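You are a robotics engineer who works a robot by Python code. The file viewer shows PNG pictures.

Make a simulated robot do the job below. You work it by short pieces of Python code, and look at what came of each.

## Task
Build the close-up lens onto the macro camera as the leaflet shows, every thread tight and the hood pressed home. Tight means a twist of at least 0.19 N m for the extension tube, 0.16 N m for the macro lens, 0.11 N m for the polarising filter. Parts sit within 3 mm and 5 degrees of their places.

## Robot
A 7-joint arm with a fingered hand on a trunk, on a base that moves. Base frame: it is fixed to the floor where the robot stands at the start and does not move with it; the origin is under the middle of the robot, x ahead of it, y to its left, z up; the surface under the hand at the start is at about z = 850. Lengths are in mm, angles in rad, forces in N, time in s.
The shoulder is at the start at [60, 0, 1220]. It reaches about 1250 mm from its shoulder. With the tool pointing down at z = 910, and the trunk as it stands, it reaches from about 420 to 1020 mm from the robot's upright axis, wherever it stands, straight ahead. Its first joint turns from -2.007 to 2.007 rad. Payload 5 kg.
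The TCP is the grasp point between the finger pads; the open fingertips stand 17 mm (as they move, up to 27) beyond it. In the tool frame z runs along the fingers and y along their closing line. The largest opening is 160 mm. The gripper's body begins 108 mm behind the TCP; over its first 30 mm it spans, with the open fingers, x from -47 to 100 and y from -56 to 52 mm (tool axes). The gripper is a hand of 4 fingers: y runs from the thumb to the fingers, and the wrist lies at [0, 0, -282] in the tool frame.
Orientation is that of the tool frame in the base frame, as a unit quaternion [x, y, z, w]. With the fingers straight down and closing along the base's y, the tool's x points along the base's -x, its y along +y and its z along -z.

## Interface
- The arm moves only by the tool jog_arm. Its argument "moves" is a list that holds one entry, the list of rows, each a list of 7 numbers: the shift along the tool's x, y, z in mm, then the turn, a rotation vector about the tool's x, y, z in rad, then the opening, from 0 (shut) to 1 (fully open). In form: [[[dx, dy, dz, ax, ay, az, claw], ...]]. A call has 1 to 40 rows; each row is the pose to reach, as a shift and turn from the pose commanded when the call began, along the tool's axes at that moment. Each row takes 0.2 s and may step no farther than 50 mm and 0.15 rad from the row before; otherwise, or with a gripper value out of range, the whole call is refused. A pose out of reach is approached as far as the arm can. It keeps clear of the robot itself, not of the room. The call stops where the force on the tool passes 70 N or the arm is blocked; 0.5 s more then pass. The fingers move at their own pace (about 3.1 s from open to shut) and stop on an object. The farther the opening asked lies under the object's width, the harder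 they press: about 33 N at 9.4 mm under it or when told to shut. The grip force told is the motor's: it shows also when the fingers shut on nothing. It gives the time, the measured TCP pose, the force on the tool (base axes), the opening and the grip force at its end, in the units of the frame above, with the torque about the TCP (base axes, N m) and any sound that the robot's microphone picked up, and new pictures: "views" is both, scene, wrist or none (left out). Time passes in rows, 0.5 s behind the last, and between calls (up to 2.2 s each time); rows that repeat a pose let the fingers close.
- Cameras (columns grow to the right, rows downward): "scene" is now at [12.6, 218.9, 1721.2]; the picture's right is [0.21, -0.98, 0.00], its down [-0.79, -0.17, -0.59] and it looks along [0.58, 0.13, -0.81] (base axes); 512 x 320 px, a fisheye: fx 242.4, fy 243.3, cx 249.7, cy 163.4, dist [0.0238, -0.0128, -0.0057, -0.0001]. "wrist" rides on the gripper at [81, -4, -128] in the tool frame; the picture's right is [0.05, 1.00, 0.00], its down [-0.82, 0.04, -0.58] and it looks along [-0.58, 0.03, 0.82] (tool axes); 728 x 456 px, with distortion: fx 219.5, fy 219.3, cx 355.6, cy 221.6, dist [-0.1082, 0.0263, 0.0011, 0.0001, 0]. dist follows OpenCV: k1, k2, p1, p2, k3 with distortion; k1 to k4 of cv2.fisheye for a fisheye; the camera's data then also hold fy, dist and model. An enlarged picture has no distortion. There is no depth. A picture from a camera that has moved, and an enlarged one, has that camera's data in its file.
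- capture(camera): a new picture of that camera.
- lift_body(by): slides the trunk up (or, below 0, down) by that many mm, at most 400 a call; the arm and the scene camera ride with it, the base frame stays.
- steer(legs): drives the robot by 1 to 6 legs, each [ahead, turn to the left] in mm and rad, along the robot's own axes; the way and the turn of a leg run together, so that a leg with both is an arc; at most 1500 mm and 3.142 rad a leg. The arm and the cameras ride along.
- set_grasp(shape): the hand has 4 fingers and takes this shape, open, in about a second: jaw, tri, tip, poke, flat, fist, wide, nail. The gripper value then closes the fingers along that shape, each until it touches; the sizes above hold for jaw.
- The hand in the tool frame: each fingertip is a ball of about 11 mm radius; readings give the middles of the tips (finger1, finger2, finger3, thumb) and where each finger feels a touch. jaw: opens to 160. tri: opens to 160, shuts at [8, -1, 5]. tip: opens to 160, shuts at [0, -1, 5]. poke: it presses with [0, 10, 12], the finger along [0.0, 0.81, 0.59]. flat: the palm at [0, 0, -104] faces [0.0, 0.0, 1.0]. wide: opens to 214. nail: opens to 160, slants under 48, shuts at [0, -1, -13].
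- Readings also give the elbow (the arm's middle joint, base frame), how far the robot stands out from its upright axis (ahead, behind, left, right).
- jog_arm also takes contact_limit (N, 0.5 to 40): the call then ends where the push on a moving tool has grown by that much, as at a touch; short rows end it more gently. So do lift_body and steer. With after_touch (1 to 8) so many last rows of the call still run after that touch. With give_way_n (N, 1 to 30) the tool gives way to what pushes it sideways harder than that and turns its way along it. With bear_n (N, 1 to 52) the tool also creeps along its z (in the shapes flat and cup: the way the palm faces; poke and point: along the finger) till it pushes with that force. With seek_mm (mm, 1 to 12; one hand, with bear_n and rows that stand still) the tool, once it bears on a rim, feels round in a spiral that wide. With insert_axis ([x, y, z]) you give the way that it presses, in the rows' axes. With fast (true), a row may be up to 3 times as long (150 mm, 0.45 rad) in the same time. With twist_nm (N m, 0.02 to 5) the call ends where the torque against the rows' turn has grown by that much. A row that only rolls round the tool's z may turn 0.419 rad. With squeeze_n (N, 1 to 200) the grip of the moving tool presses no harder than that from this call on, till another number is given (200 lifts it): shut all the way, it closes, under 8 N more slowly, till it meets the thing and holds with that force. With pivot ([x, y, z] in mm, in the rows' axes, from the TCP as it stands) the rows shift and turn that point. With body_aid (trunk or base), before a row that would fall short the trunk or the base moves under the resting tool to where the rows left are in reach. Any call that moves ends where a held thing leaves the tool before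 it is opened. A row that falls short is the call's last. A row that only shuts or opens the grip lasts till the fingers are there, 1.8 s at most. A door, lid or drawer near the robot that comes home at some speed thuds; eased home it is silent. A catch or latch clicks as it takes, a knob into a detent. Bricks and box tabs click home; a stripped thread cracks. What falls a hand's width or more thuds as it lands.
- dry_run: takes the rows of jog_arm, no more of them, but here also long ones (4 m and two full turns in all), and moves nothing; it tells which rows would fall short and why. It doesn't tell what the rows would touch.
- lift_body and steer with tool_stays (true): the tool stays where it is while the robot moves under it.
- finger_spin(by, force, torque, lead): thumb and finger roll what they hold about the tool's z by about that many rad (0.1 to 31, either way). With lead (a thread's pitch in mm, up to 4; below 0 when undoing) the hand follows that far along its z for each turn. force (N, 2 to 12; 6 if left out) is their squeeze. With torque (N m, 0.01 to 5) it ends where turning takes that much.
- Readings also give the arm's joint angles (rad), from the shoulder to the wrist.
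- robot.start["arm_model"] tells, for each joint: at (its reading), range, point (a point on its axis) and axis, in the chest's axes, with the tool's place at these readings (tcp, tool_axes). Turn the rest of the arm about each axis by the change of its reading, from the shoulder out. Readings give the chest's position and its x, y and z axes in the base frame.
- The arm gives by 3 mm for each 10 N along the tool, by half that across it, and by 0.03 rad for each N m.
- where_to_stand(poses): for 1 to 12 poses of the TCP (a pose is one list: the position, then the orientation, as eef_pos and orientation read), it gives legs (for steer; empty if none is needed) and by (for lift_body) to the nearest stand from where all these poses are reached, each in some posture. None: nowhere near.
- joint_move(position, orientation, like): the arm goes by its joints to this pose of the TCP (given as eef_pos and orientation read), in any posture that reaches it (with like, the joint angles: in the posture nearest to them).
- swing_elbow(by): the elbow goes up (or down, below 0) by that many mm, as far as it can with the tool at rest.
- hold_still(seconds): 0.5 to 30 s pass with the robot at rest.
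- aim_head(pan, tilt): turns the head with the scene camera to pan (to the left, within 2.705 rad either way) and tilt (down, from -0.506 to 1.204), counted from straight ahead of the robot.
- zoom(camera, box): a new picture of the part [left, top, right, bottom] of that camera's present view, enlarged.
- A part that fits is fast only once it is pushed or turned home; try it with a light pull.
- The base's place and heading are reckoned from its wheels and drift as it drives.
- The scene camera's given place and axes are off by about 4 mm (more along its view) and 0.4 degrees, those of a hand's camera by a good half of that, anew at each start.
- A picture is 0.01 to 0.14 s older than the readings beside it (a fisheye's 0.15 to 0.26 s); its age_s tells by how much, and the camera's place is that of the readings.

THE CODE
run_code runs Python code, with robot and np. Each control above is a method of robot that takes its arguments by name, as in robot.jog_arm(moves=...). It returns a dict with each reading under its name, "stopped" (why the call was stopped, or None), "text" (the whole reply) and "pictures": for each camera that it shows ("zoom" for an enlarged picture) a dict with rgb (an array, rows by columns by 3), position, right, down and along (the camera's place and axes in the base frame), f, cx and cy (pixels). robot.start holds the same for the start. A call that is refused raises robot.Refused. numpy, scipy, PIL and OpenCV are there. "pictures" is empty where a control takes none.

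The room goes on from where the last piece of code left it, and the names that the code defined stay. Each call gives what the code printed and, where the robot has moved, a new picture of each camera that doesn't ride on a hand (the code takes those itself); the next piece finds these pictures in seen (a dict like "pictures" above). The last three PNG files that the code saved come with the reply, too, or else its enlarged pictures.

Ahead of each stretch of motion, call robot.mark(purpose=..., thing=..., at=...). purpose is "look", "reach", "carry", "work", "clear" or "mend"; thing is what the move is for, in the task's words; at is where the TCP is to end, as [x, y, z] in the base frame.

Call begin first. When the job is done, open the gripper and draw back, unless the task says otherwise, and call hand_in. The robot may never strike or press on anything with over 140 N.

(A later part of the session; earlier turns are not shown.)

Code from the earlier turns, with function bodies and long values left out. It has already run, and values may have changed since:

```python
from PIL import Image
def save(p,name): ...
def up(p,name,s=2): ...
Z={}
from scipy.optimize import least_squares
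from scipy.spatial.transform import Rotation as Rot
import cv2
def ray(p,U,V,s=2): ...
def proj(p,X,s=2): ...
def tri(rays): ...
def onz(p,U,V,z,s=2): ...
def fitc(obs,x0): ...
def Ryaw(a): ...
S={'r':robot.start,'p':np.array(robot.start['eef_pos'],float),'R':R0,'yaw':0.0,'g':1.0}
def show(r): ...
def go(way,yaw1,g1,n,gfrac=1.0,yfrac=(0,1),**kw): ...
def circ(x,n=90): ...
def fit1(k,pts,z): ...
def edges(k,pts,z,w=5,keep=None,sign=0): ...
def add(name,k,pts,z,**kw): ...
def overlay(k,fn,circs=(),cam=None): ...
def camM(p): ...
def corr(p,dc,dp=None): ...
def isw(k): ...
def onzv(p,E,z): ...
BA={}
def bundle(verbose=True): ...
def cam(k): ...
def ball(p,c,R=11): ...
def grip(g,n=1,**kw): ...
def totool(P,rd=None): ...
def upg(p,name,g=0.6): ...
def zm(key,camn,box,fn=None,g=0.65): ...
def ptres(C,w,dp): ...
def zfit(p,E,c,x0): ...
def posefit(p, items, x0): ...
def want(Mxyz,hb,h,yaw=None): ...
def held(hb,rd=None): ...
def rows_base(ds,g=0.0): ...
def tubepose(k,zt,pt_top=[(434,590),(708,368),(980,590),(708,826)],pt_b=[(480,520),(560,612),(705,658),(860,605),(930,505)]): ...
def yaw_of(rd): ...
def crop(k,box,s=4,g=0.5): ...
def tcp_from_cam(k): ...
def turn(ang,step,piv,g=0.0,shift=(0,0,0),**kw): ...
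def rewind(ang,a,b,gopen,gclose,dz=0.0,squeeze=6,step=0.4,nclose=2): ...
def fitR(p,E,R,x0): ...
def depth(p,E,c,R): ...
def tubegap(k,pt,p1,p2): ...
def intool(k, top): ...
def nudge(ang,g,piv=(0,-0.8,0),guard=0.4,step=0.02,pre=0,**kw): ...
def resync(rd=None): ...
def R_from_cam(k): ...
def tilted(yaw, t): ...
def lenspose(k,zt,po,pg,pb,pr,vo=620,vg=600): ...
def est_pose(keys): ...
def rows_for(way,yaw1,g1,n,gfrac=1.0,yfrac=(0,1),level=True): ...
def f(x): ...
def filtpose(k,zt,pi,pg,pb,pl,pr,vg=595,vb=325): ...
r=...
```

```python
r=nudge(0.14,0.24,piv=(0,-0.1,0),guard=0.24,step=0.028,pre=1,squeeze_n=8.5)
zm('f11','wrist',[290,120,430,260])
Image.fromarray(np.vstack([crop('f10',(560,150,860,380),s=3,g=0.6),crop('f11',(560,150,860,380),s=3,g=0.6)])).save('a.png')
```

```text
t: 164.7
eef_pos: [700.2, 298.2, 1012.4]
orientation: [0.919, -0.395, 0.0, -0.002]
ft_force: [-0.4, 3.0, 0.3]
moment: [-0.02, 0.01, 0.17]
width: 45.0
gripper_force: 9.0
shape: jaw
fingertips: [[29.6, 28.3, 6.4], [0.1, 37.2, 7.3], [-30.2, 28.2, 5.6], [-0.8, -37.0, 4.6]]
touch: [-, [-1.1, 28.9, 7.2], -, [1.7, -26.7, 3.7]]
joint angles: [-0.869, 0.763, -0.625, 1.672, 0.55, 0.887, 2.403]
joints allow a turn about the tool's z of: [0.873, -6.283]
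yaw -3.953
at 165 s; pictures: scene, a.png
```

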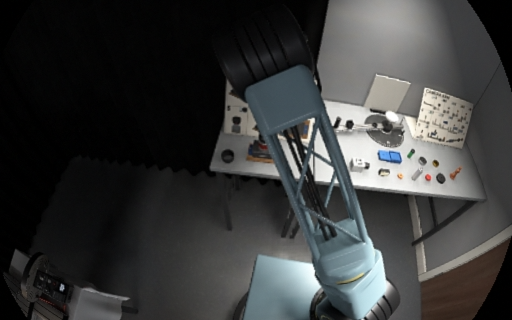

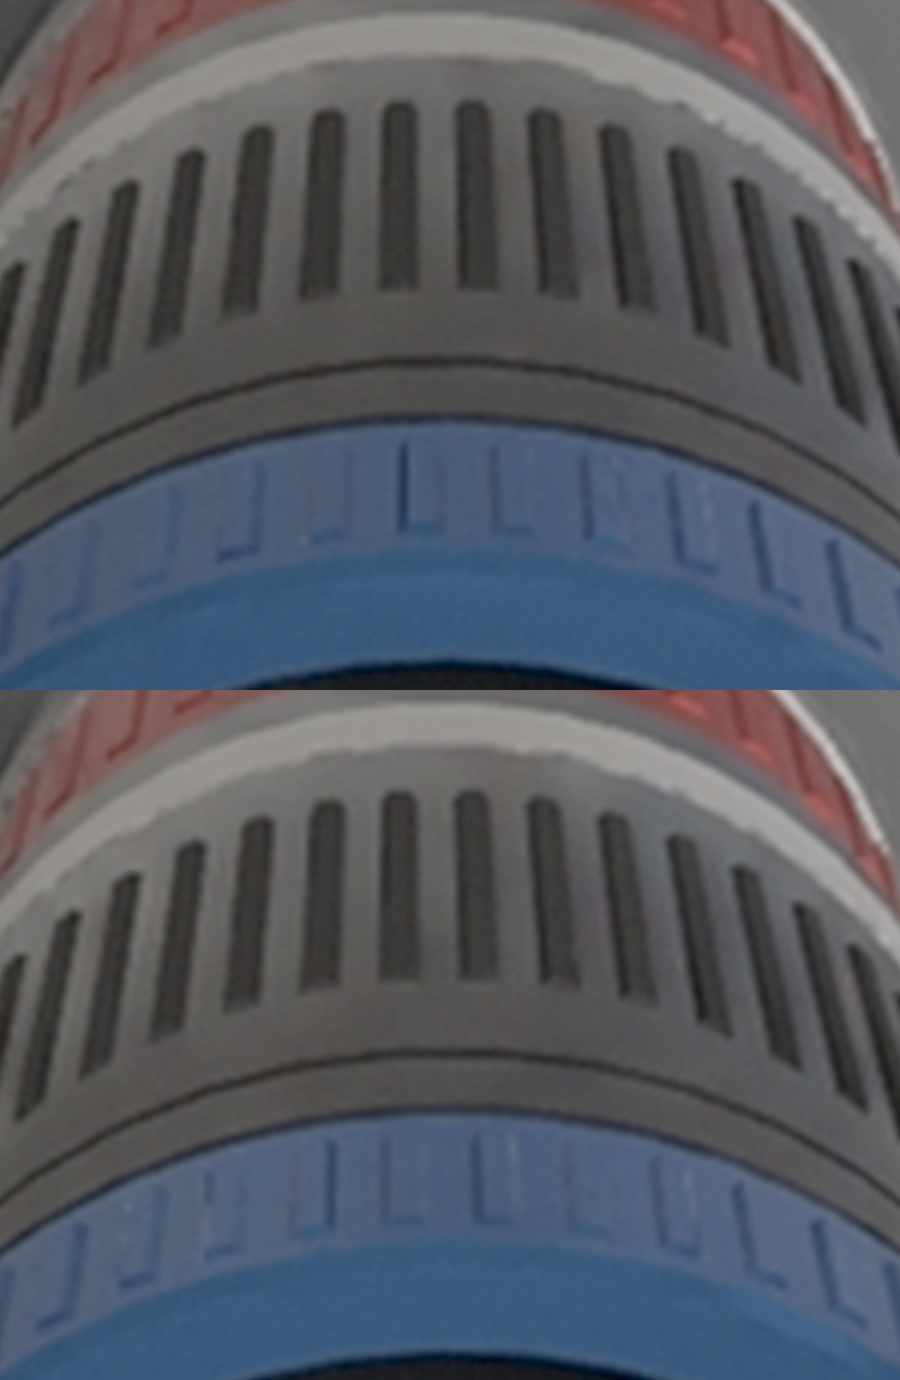

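```python
H=BA['C']['hood_in']; p=cam('c1F')
def drawc(k,p,circs,fn,g=0.5):
    im=np.asarray(Image.fromarray(np.asarray(Z[k]['rgb']).astype(np.uint8)).resize((Z[k]['rgb'].shape[1]*2,Z[k]['rgb'].shape[0]*2),Image.LANCZOS)).astype(float)
    im=(255*(im/255)**g).astype(np.uint8).copy()
    for c,col in circs:
        for u,v in proj(p,circ(c,72)): cv2.circle(im,(int(round(u)),int(round(v))),1,col,-1)
    Image.fromarray(im).save(fn)
cs=[([H[0],H[1],H[2]-d,R],col) for d,R,col in ((0,29.25,(0,255,0)),(15,29.25,(255,255,0)),(30,24.2,(255,0,0)),(35.5,24,(0,255,255)))]
drawc('c1F',p,cs,'a.png'); drawc('wL',cam('wL'),cs,'b.png'); drawc('sL',cam('sL'),cs,'c.png')
```

```text
at 165 s; pictures: a.png, b.png, c.png
```

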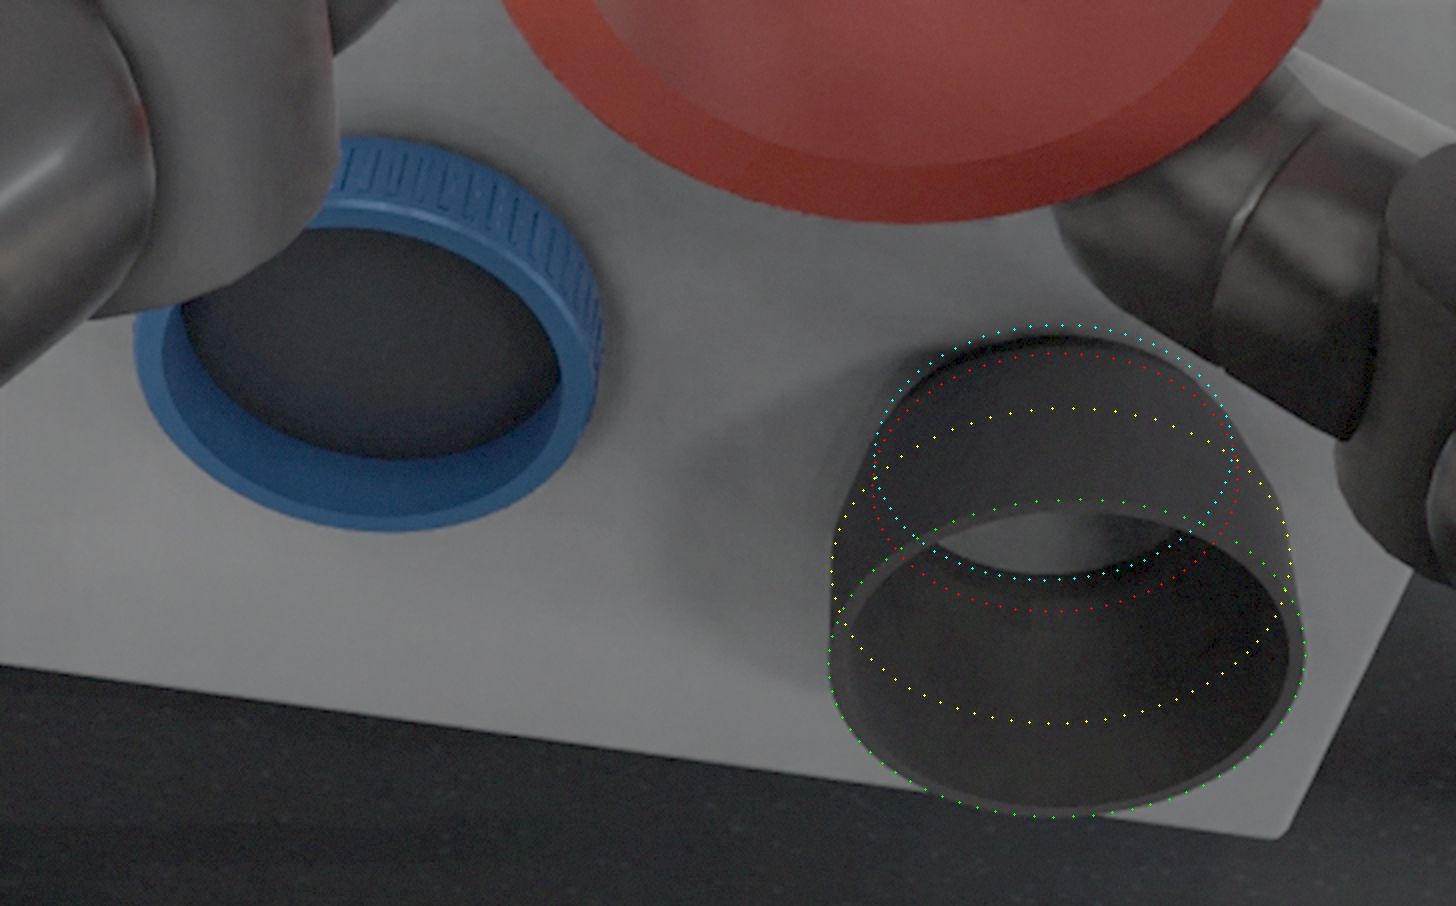

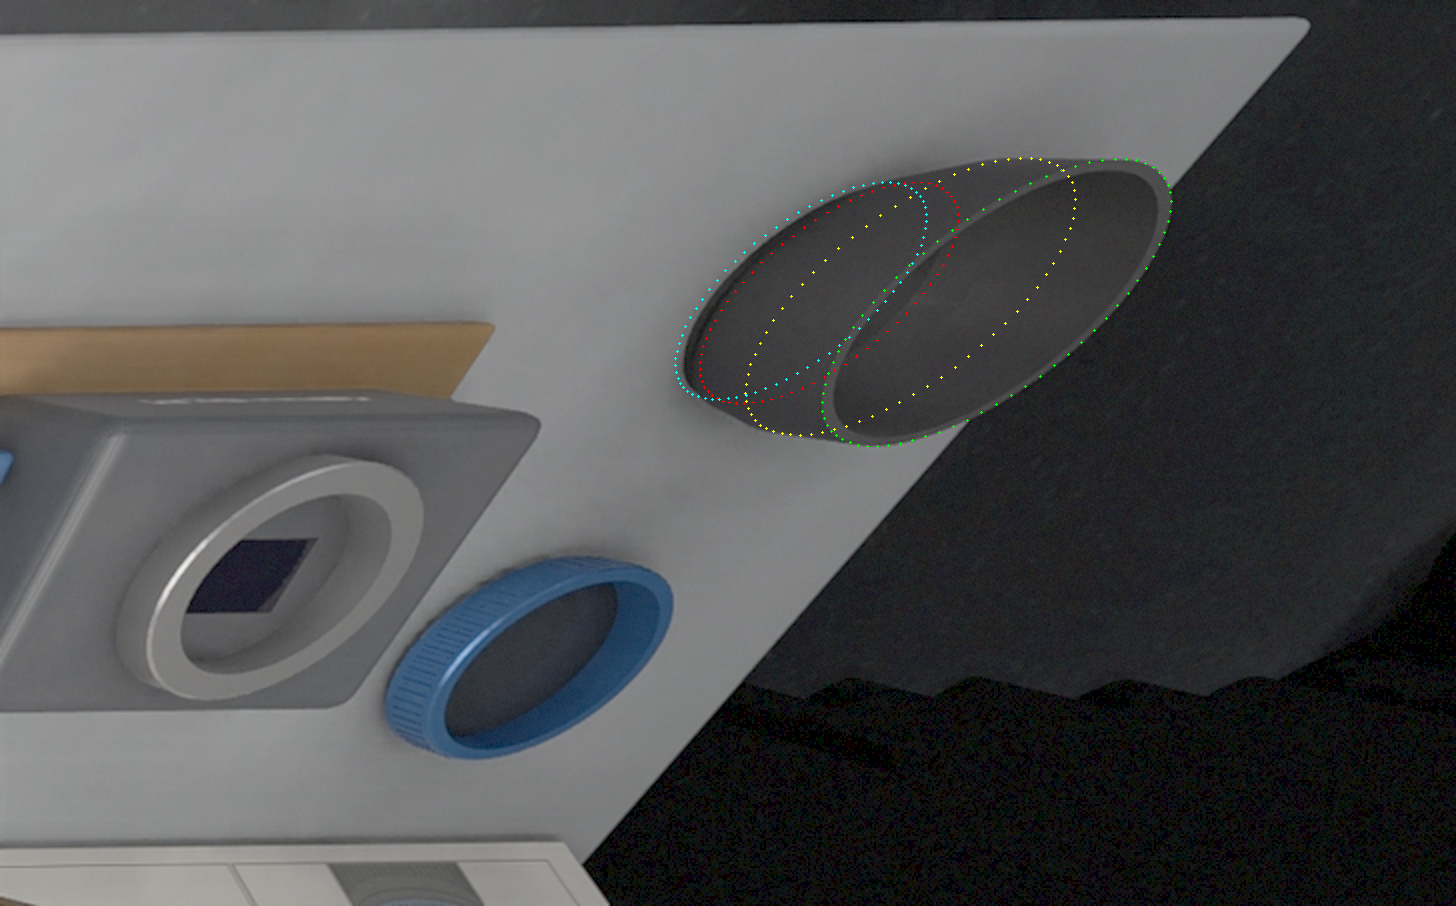

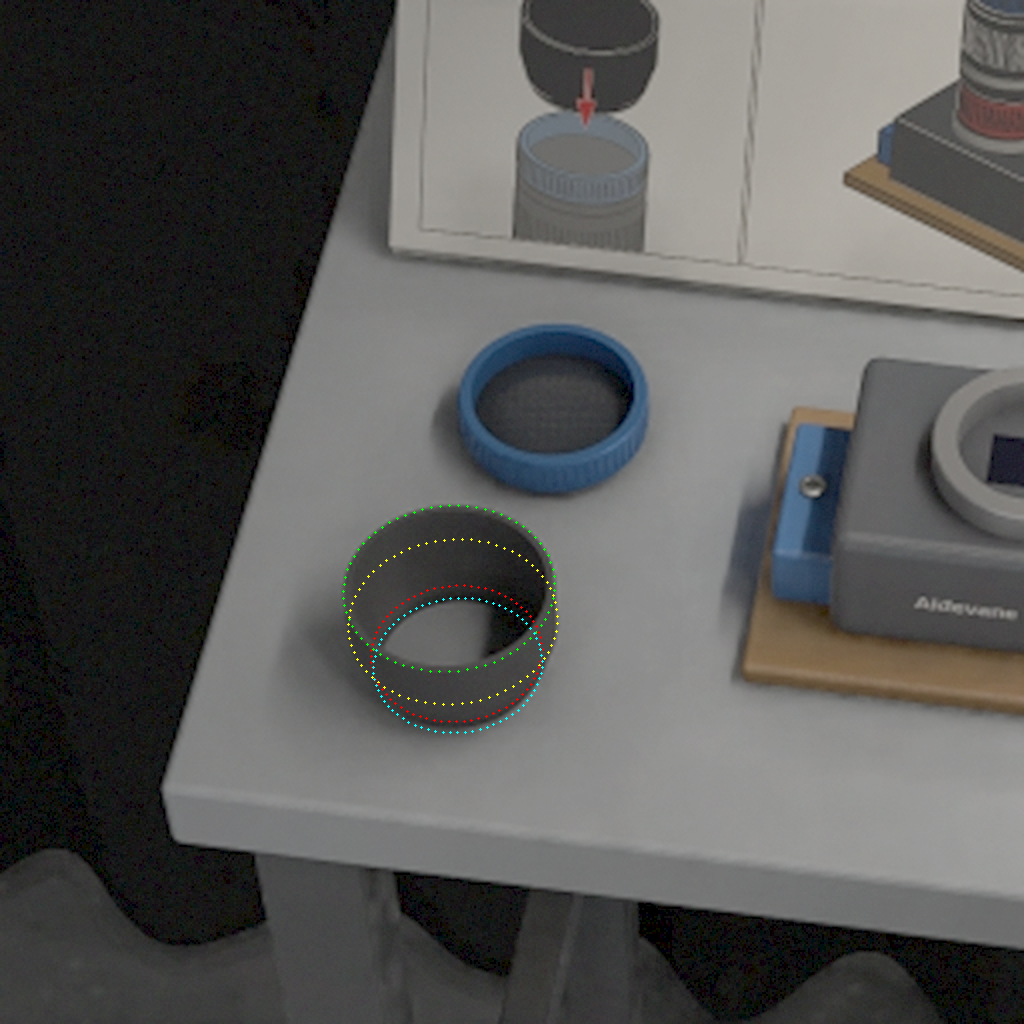

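```python
P,T=est_pose(['f10','f11']); print(P,T,S['yaw'])
S['p']=P; S['R']=tilted(S['yaw'],T)
robot.mark(purpose="clear",thing="polarising filter",at=[700,298,1046])
S['g']=0.52; y1=S['yaw']+0.05
rows=[[0,0,0,0,0,0,0.42]]+rows_for([(P[0],P[1],1046)],y1,0.52,3)
r=robot.jog_arm(moves=[rows],views="none"); S.update(r=r,p=np.array([P[0],P[1],1046.]),yaw=y1,R=Ryaw(y1)); show(r)
zm('u3','wrist',[290,100,430,250],'a.png')
if r['stopped'] is None:
    yh=-3.7; Hh=np.array([635.0,447.6,886.5])-Ryaw(yh).apply([0,0.3,0])
    way=[(675,355,1052),(644,427,1015),(Hh[0],Hh[1],950),Hh]
    robot.mark(purpose="reach",thing="hood",at=[float(v) for v in Hh])
    rows=rows_for(way,yh,0.52,15,yfrac=(0,0.6)); A=np.array(rows); print(np.c_[S['R'].apply(A[:,:3])+S['p'],S['yaw']-A[:,5]][::2])
    d=robot.dry_run(moves=[rows]); print(d['text'])
    if d['text'].startswith('every row'):
        r=go(way,yh,0.52,15,yfrac=(0,0.6),views="none"); show(r)
        zm('k1','wrist',[290,130,430,260],'b.png')
```

```text
[ 700.07  298.27 1012.57] [-4.85 -1.65] -3.9712831907982973
t: 166.9
eef_pos: [700.0, 296.6, 1046.4]
orientation: [0.926, -0.378, -0.001, 0.001]
ft_force: [1.1, 0.8, 0.6]
moment: [0.04, 0.05, 0.04]
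width: 82.3
gripper_force: 0.1
shape: jaw
fingertips: [[29.4, 52.5, 6.2], [-0.4, 52.2, 6.3], [-29.9, 51.6, 6.1], [0.4, -54.1, 3.7]]
joint angles: [-0.876, 0.723, -0.639, 1.656, 0.513, 0.939, 2.391]
joints allow a turn about the tool's z of: [1.047, -6.283]
[[ 696.03  307.34 1048.38   -3.9 ]
 [ 683.65  335.28 1051.73   -3.85]
 [ 667.4   372.49 1049.4    -3.8 ]
 [ 649.2   414.83 1027.36   -3.74]
 [ 638.99  438.81  992.26   -3.7 ]
 [ 635.16  447.85  946.22   -3.7 ]
 [ 635.16  447.85  910.11   -3.7 ]
 [ 635.16  447.85  886.5    -3.7 ]]
every row is in reach
fingertips at the last pose, as now bent (base frame): [[632.0, 387.0, 881.0], [606.0, 402.0, 881.0], [581.0, 418.0, 881.0], [662.0, 493.0, 883.0]]
t: 170.5
eef_pos: [635.3, 445.9, 886.2]
orientation: [0.962, -0.272, -0.001, 0.0]
ft_force: [-0.2, -0.6, -0.1]
moment: [0.0, 0.02, 0.05]
width: 82.4
gripper_force: 0.2
shape: jaw
fingertips: [[29.4, 52.5, 6.2], [-0.4, 52.2, 6.3], [-29.9, 51.6, 6.1], [0.4, -54.1, 3.7]]
joint angles: [-0.979, 0.937, -0.469, 1.604, 0.571, 0.742, 2.367]
joints allow a turn about the tool's z of: [0.873, -6.283]
at 170 s; pictures: scene, a.png, b.png
```

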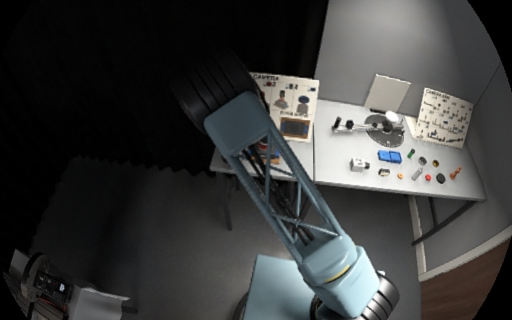

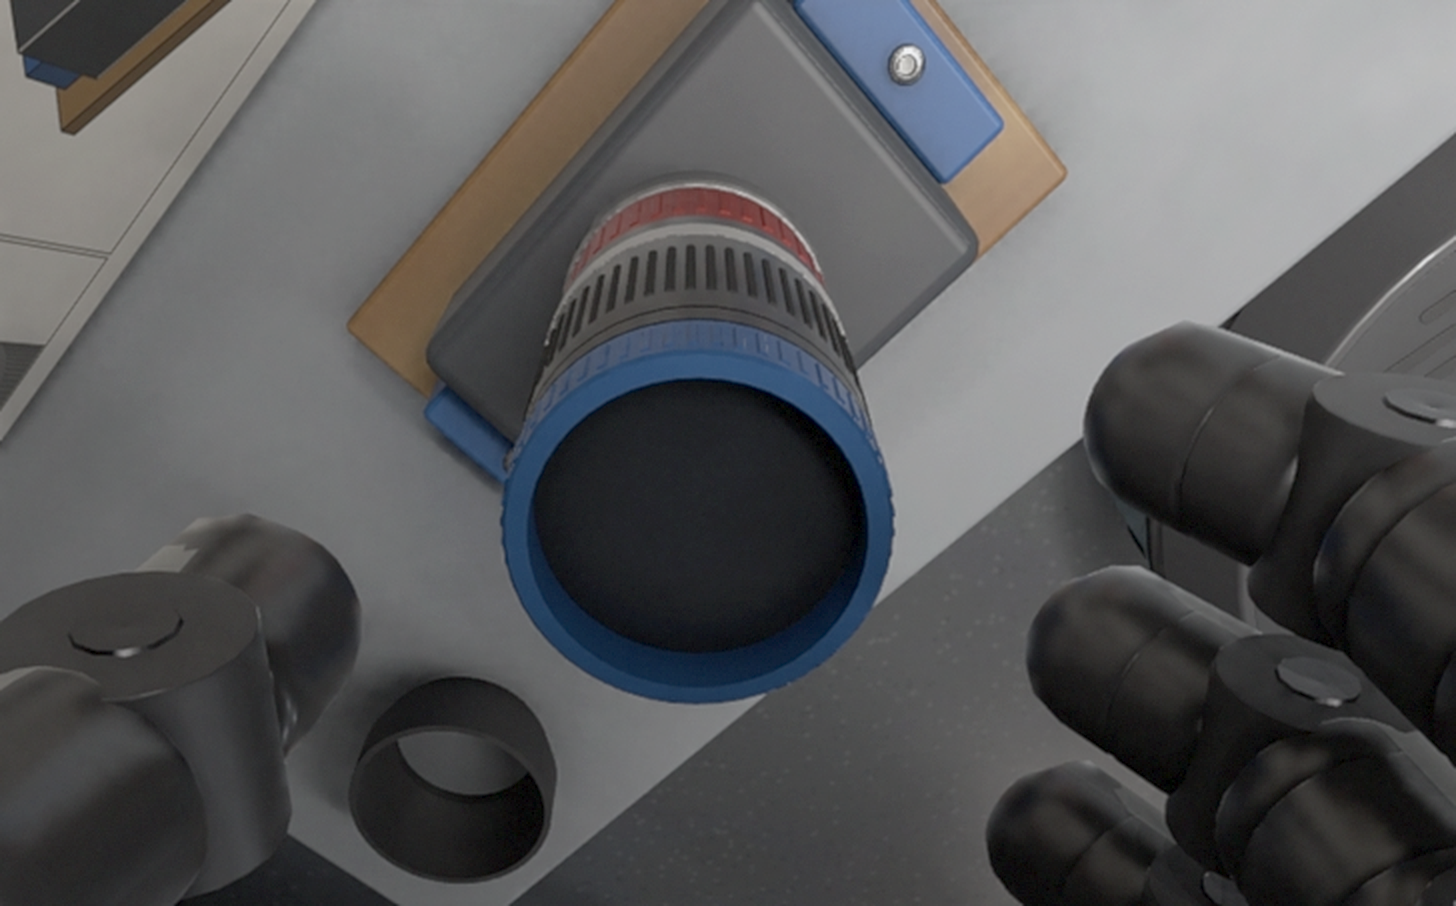

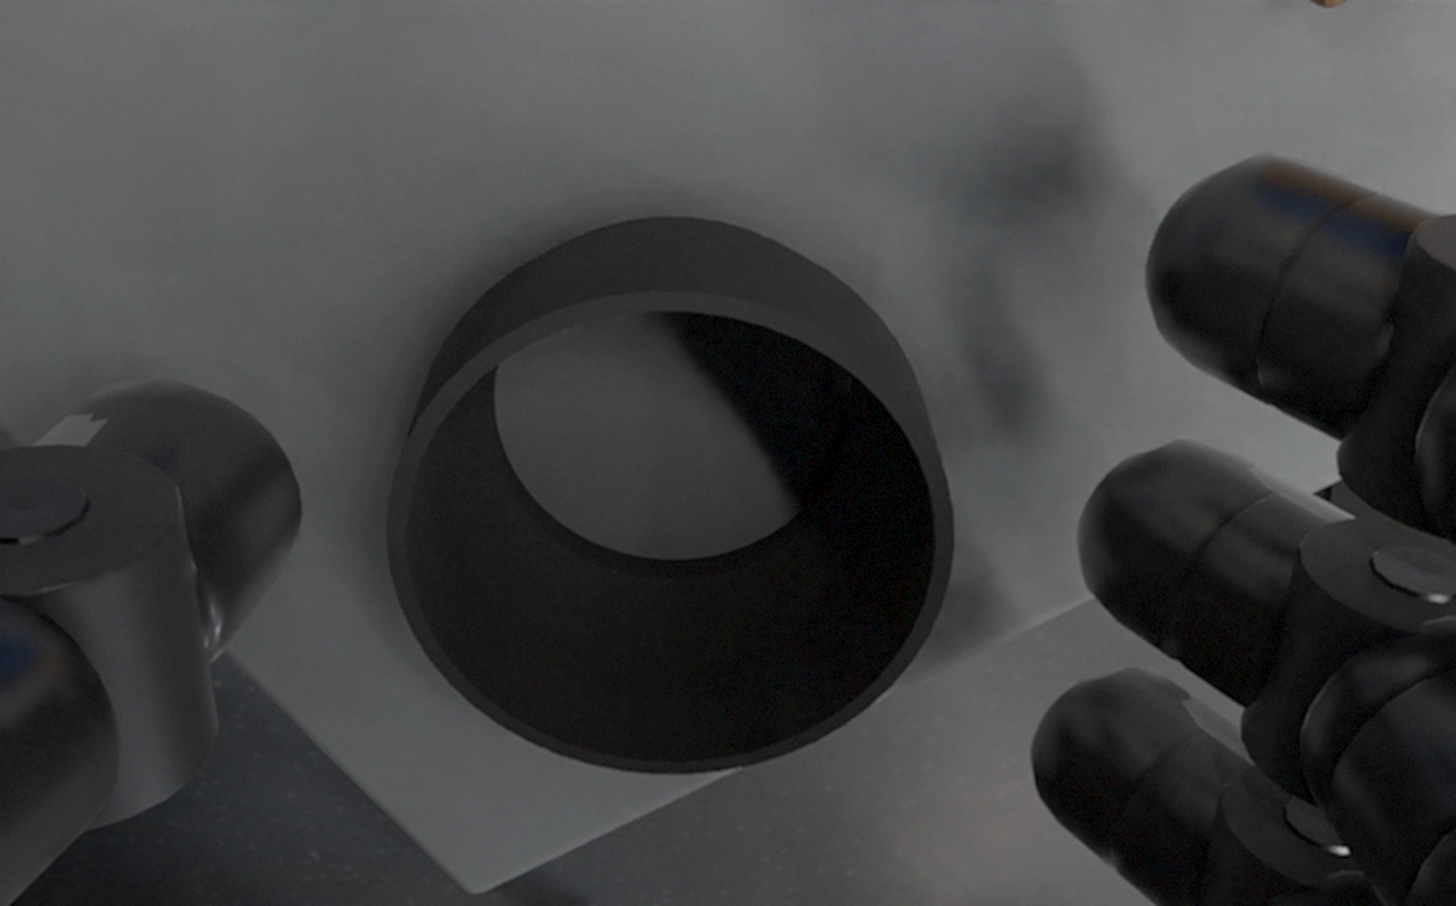

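```python
Z['k1c']=cam('k1'); p=Z['k1c']
Eho=edges('k1c',[(387,535),(470,700),(670,773),(870,705),(954,535)],885,w=5,keep=lambda u,v:v>500)
Ehi=edges('k1c',[(500,365),(580,324),(670,311),(780,332),(880,400)],885,w=5,keep=lambda u,v:v<420 and u>490)
def f(x): return np.r_[np.hypot(*(onzv(p,Eho,x[2])[:,:2]-x[:2]).T)-29.25,np.hypot(*(onzv(p,Ehi,x[2])[:,:2]-x[:2]).T)-27.27]
rr=least_squares(f,[635,447,885]); t=intool('k1',rr.x); print(rr.x,np.std(rr.fun),t)
Ehb=edges('k1c',[(496,410),(560,522),(670,559),(740,547),(795,515)],850,w=5,keep=lambda u,v:v>400 and u<790); print('bottom inner',zfit(p,Ehb,rr.x,[850,22]),rr.x[2]-depth(p,Ehb,rr.x,21.9))
if abs(t[0])<3 and abs(t[1])<5:
    sh=[float(t[0]),float(t[1]-0.3),0]
    rows=[sh+[0,0,0,0.48]]+[sh+[0,0,0,0.08]]*5
    r=robot.jog_arm(moves=[rows],squeeze_n=18,views="none"); S.update(r=r,p=S['p']+S['R'].apply(sh),g=0.08); show(r)
    zm('k2','wrist',[290,130,430,260],'a.png')
```

```text
k1c 67 [634.16 449.82 885.    29.53] 0.03
k1c 21 [634.   449.95 885.    27.61] 0.02
[634.69 449.51 886.07] 0.03744063427545336 [-1.27 -3.06  2.16]
k1c 45 [634.13 449.85 850.    22.09] 0.02
bottom inner (array([851.26,  21.94]), np.float64(0.02263361135533345)) 34.72181610856671
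t: 172.5
eef_pos: [634.4, 450.1, 886.0]
orientation: [0.962, -0.272, -0.001, 0.0]
ft_force: [-0.1, -0.2, 1.1]
mean force: [-0.15, 0.19, 0.65]
moment: [-0.03, -0.02, -0.02]
width: 44.0
gripper_force: 18.3
shape: jaw
fingertips: [[30.1, 24.2, 4.9], [0.5, 39.4, 6.0], [-29.9, 24.6, 5.4], [0.4, -36.1, 4.1]]
touch: [[23.8, 19.4, 5.3], [0.9, 30.8, 5.8], [-23.2, 19.9, 6.1], [-1.1, -25.6, 3.9]]
joint angles: [-0.983, 0.939, -0.469, 1.599, 0.571, 0.745, 2.372]
joints allow a turn about the tool's z of: [0.873, -6.283]
at 173 s; pictures: scene, a.png
```

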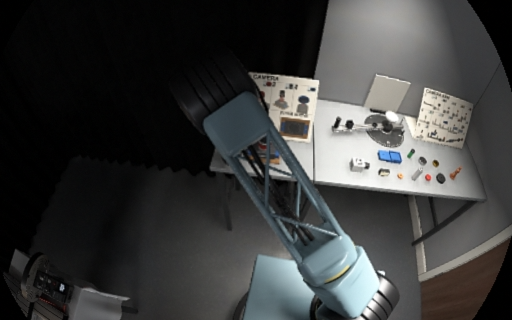

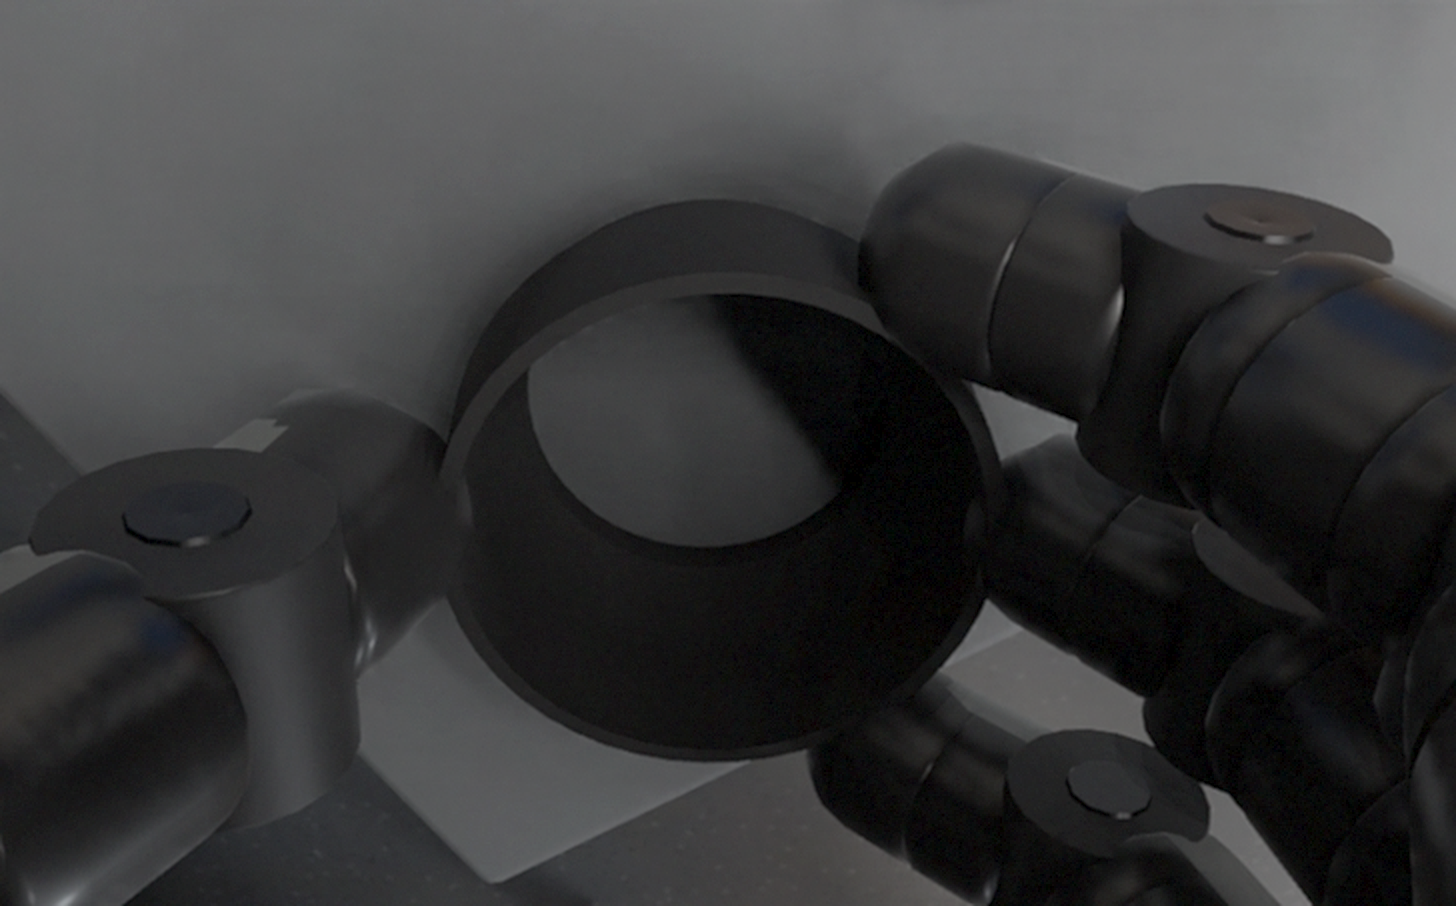

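```python
P,T=est_pose(['k2']); print(P,T,S['p'])
S['p']=0.5*(P+S['p']+np.array([-0.3,0,-0.3]))
tg=np.array([699.3,296.8,1060])-Ryaw(yh).apply([0.2,1.6,0])
robot.mark(purpose="carry",thing="hood",at=[float(tg[0]),float(tg[1]),1045])
way=[(S['p'][0]+0.5,S['p'][1],930),(640,440,1015),(655,402,1066),(683,336,1078),tg]
rows=rows_for(way,yh,0.08,14); A=np.array(rows); print((S['R'].apply(A[:,:3])+S['p']))
r=go(way,yh,0.08,14,views="none"); show(r)
zm('k3','wrist',[290,115,430,255],'a.png',g=0.5)
```

```text
[634.27 449.84 886.73] [ 1.13 -0.29] [635.86 451.37 886.5 ]
[[ 634.96  450.61  898.15]
 [ 635.16  450.61  914.74]
 [ 635.52  450.55  935.4 ]
 [ 636.29  449.12  959.95]
 [ 637.7   445.65  986.84]
 [ 639.83  440.41 1013.29]
 [ 644.5   428.62 1040.12]
 [ 652.25  408.86 1062.17]
 [ 661.13  387.12 1070.77]
 [ 671.71  362.1  1075.89]
 [ 681.54  339.35 1077.96]
 [ 689.39  321.56 1074.76]
 [ 695.62  307.77 1066.93]
 [ 699.98  298.26 1060.  ]]
t: 175.8
eef_pos: [699.5, 298.4, 1060.1]
orientation: [0.962, -0.272, -0.002, 0.0]
ft_force: [-0.2, -0.7, 0.0]
moment: [-0.01, -0.03, -0.01]
width: 43.9
gripper_force: 18.5
shape: jaw
fingertips: [[30.1, 24.2, 4.9], [0.5, 39.4, 6.0], [-29.9, 24.6, 5.4], [0.4, -36.1, 4.1]]
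touch: [[24.1, 19.1, 4.9], [2.0, 30.9, 5.9], [-23.6, 19.5, 6.4], [-0.8, -27.6, 4.3]]
joint angles: [-0.848, 0.695, -0.595, 1.646, 0.461, 0.948, 2.208]
joints allow a turn about the tool's z of: [1.222, -6.283]
at 176 s; pictures: scene, a.png
```

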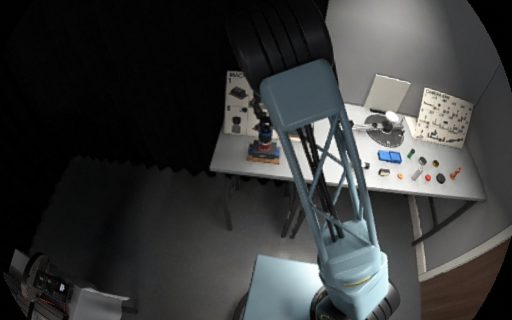

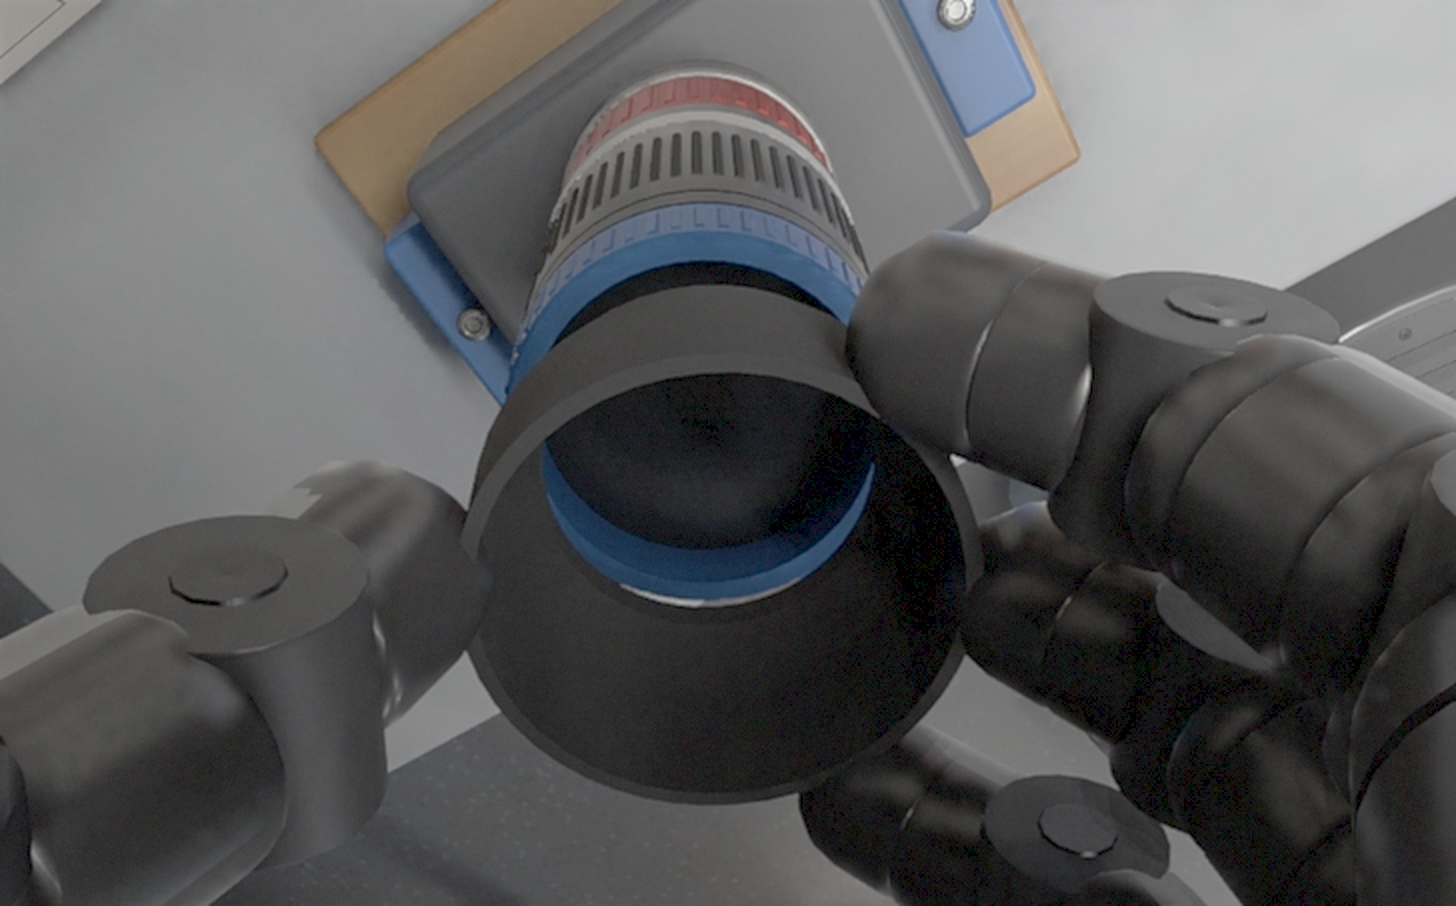

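```python
def hoodpose(k,zt,po,pi,pb,vo=660,vi=420,vb=500):
    Z[k+'c']=cam(k); q=Z[k+'c']
    eo=edges(k+'c',po,zt,w=6,keep=lambda u,v:v>vo and u<800); ei=edges(k+'c',pi,zt,w=6,keep=lambda u,v:v<vi+20 and 540<u<860)
    eb=edges(k+'c',pb,zt-34.7,w=5,keep=lambda u,v:v>vb)
    x,s=posefit(q,[(eo,0,29.25),(ei,0,27.27),(eb,34.72,21.9)],[699,296,zt]); n=np.array([x[3],x[4],1.]);n/=np.linalg.norm(n); bot=x[:3]-34.72*n
    print('top',x[:3],'tilt',np.degrees(x[3:]),round(s,3),'bottom',bot,'tool',intool(k,bot),intool(k,x[:3])); return x,bot
x,bot=hoodpose('k3',1058,[(472,655),(520,735),(600,783),(715,805),(800,793),(955,670)],[(545,440),(620,392),(720,373),(800,385),(860,410)],[(545,480),(590,565),(710,606),(820,570),(874,480)])
q=Z['k3c']
e1=edges('k3c',[(570,322),(630,276),(708,261),(780,274),(835,315)],1012.6,w=4,keep=lambda u,v:v<305)
e2=edges('k3c',[(600,548),(650,574),(710,582),(770,573),(820,545)],1012.6,w=4,keep=lambda u,v:v>540)
e3=edges('k3c',[(570,490),(630,533),(710,549),(790,533),(845,490)],1002.7,w=4,keep=lambda u,v:v>490)
def f(x): return np.r_[np.hypot(*(onzv(q,np.vstack([e1,e2]),x[2])[:,:2]-x[:2]).T)-24.15,np.hypot(*(onzv(q,e3,x[2]-9.92)[:,:2]-x[:2]).T)-24.15]
rr=least_squares(f,[699,296,1012]); print('filter',rr.x,np.std(rr.fun),'hood bottom - filter top',bot-rr.x); FT=rr.x
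drawc('k3',q,[([*FT,24.15],(0,255,0)),([*bot,21.9],(255,255,0)),([*x[:3],29.25],(255,0,0))],'a.png')
```

```text
k3c 32 [ 700.27  297.5  1058.     28.71] 0.03
k3c 24 [ 700.03  296.38 1058.     27.61] 0.02
k3c 47 [ 701.19  297.45 1023.3    21.99] 0.06
top [ 700.7   296.37 1058.52] tilt [-0.89 -1.29] 0.04 bottom [ 701.24  297.16 1023.81] tool [ 0.94  1.02 36.77] [0.84 1.9  2.06]
k3c 28 [ 701.04  297.77 1012.6    24.06] 0.02
k3c 26 [ 700.93  297.92 1012.6    23.92] 0.02
k3c 23 [ 701.06  297.8  1002.7    24.09] 0.03
filter [ 700.79  297.95 1011.97] 0.029908569934548712 hood bottom - filter top [ 0.44 -0.79 11.84]
at 176 s; pictures: a.png
```

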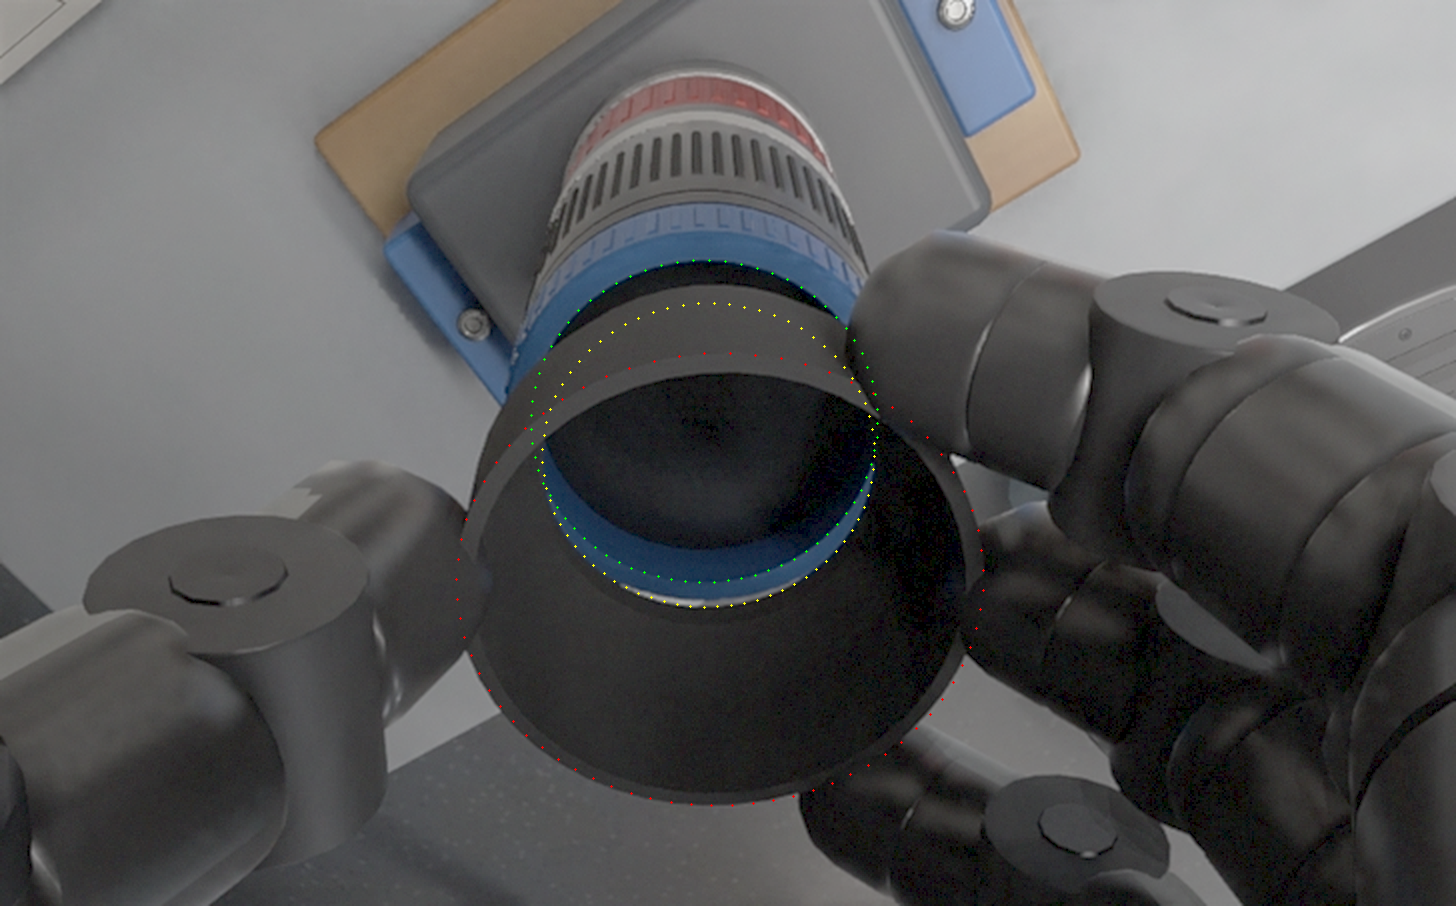

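```python
n=np.array([x[3],x[4],1.]); n/=np.linalg.norm(n); rv=S['R'].inv().apply(np.cross(n,[0,0,1]))
zs=[3,6,8.5]+list(np.arange(9.7,19.5,1.2)); rows=[]
for i,z in enumerate(zs):
    f_=min(1,(i+1)/2); rows.append([*map(float,S['R'].inv().apply([-0.4*f_,0.7*f_,-z])),*map(float,rv*f_),0.08])
r=robot.jog_arm(moves=[rows],pivot=[0.9,1.0,35.0],contact_limit=4,views="none"); S['r']=r; show(r)
S['R']=S['R']*Rot.from_rotvec(rv)
zm('k4','wrist',[290,115,430,255],'a.png',g=0.5)
```

```text
t: 179.0
eef_pos: [700.4, 299.6, 1043.6]
orientation: [0.962, -0.273, -0.005, 0.011]
ft_force: [-2.0, -0.9, 2.1]
moment: [0.05, -0.01, -0.03]
width: 43.9
gripper_force: 18.1
shape: jaw
fingertips: [[30.3, 24.3, 4.5], [0.5, 39.4, 6.0], [-29.9, 24.6, 5.4], [0.4, -36.1, 4.1]]
touch: [[23.8, 17.6, 5.3], [1.0, 31.0, 5.3], [-23.1, 20.0, 5.9], [-1.2, -27.2, 4.1]]
joint angles: [-0.848, 0.726, -0.592, 1.632, 0.457, 0.949, 2.217]
joints allow a turn about the tool's z of: [1.222, -6.283]
heard: snap
stopped in row 12: the force on the tool changed by as much as was asked; the commanded pose now lies on the row's line, as far along as the tool got
at 179 s; pictures: scene, a.png
```

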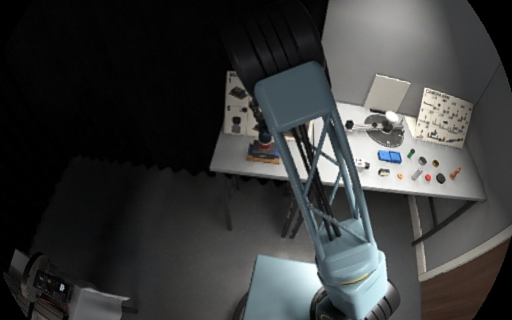

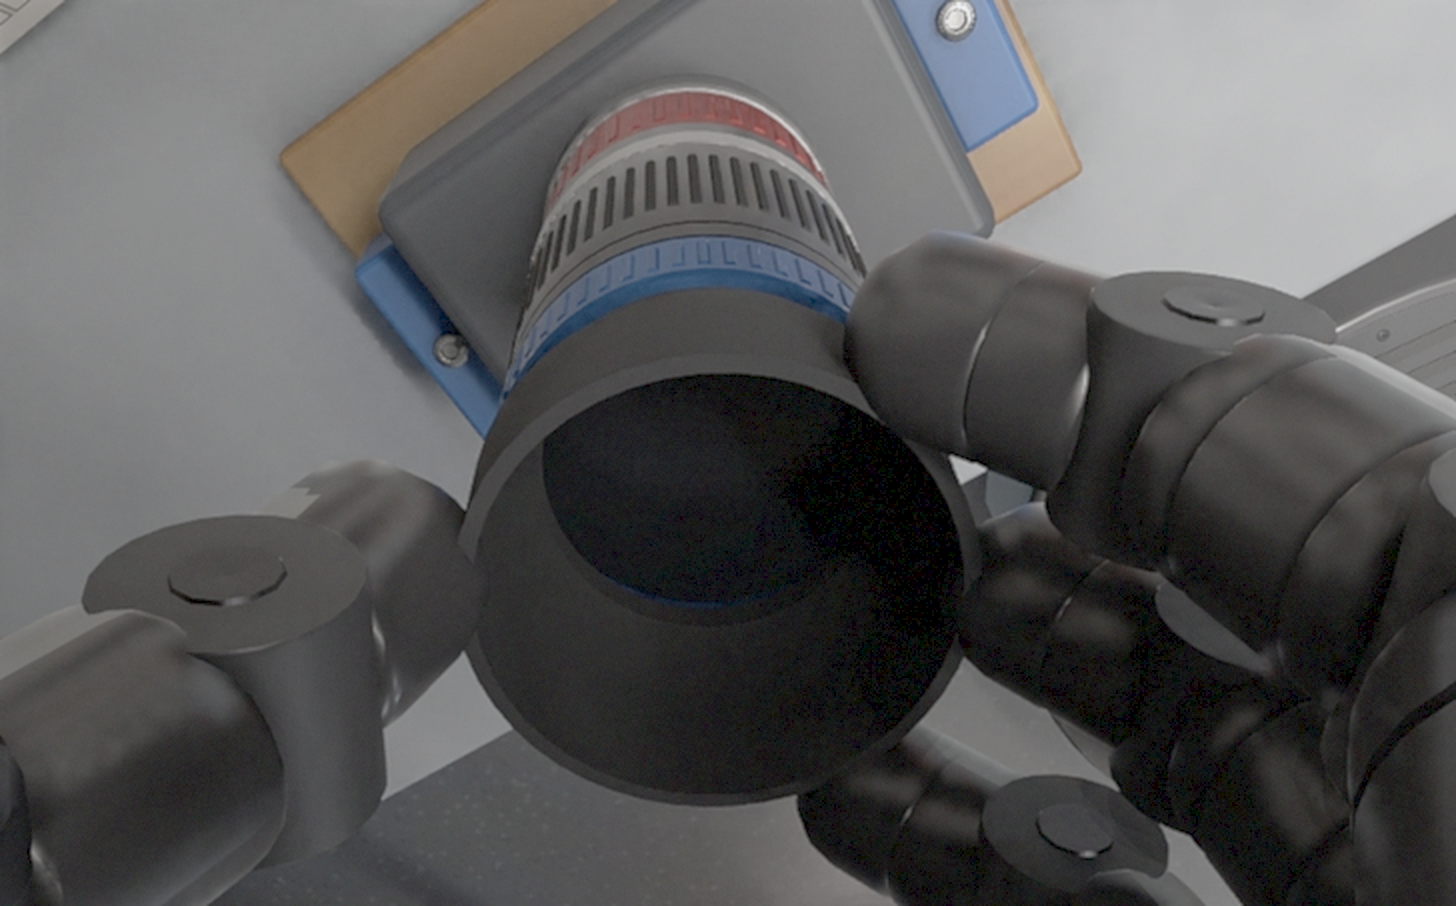

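```python
def hoodseat(k,pbl,**kw):
    x,bot=hoodpose(k,1042,[(472,655),(520,735),(600,783),(715,806),(800,794),(955,670)],[(545,440),(620,392),(720,374),(800,386),(860,411)],[(545,480),(590,567),(710,608),(820,572),(874,480)])
    q=Z[k+'c']; eb=edges(k+'c',pbl,999.5,w=4,keep=lambda u,v:v<pbl[0][1]+3 and u<840)
    print('hood top above blue bottom edge',x[2]-depth(q,eb,x[:3]-43*np.array([x[3],x[4],1]),27.65),'=> spigot depth',34.72+12.9-(x[2]-depth(q,eb,x[:3]-43*np.array([x[3],x[4],1]),27.65)))
    return x
x=hoodseat('k4',[(570,282),(630,249),(700,236),(770,247),(830,278)])
```

```text
k4c 32 [ 700.47  297.95 1042.     29.  ] 0.02
k4c 24 [ 700.56  297.85 1042.     27.23] 0.02
k4c 22 [ 700.45  297.65 1007.3    21.97] 0.05
top [ 700.29  297.98 1041.44] tilt [0.24 0.09] 0.035 bottom [ 700.15  297.93 1006.72] tool [ 0.79  1.02 36.65] [0.79 1.68 1.94]
k4c 25 [700.5  297.83 999.5   27.6 ] 0.02
hood top above blue bottom edge 43.040432815108716 => spigot depth 4.579567184891282
at 179 s; pictures: none, as the robot has not moved
```

```python
robot.mark(purpose="work",thing="hood",at=[700,299,1043])
r=robot.jog_arm(moves=[[[0,0,0,0,0,0,0.08]]*5],bear_n=12,squeeze_n=24,views="none"); S['r']=r; show(r)
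zm('k5','wrist',[290,115,430,255],'a.png',g=0.5)
try: x=hoodseat('k5',[(570,282),(630,249),(700,236),(770,247),(830,278)])
except Exception as ex: print(ex)
```

```text
t: 180.2
eef_pos: [701.0, 300.9, 1043.5]
orientation: [0.962, -0.273, -0.003, 0.01]
ft_force: [-2.0, -0.8, 12.3]
mean force: [-1.75, -0.58, 9.69]
moment: [0.01, -0.01, -0.04]
width: 43.4
gripper_force: 24.0
shape: jaw
fingertips: [[29.6, 23.0, 4.5], [0.5, 39.4, 6.0], [-29.5, 24.4, 4.9], [0.4, -36.1, 4.1]]
touch: [[23.6, 17.4, 4.7], [1.0, 31.3, 5.4], [-22.9, 19.4, 5.4], [-0.4, -26.7, 3.5]]
joint angles: [-0.848, 0.728, -0.592, 1.634, 0.459, 0.946, 2.217]
joints allow a turn about the tool's z of: [1.222, -6.283]
k5c 32 [ 700.28  297.32 1042.     29.01] 0.03
k5c 24 [ 700.41  297.32 1042.     27.16] 0.02
k5c 32 [ 700.48  296.79 1007.3    22.08] 0.12
top [ 700.16  297.37 1041.64] tilt [0.08 0.41] 0.079 bottom [ 700.11  297.12 1006.92] tool [ 1.1   1.23 35.75] [1.01 1.84 1.04]
k5c 21 [700.14 297.22 999.5   27.64] 0.02
hood top above blue bottom edge 41.967597273577326 => spigot depth 5.652402726422672
at 180 s; pictures: scene, a.png
```

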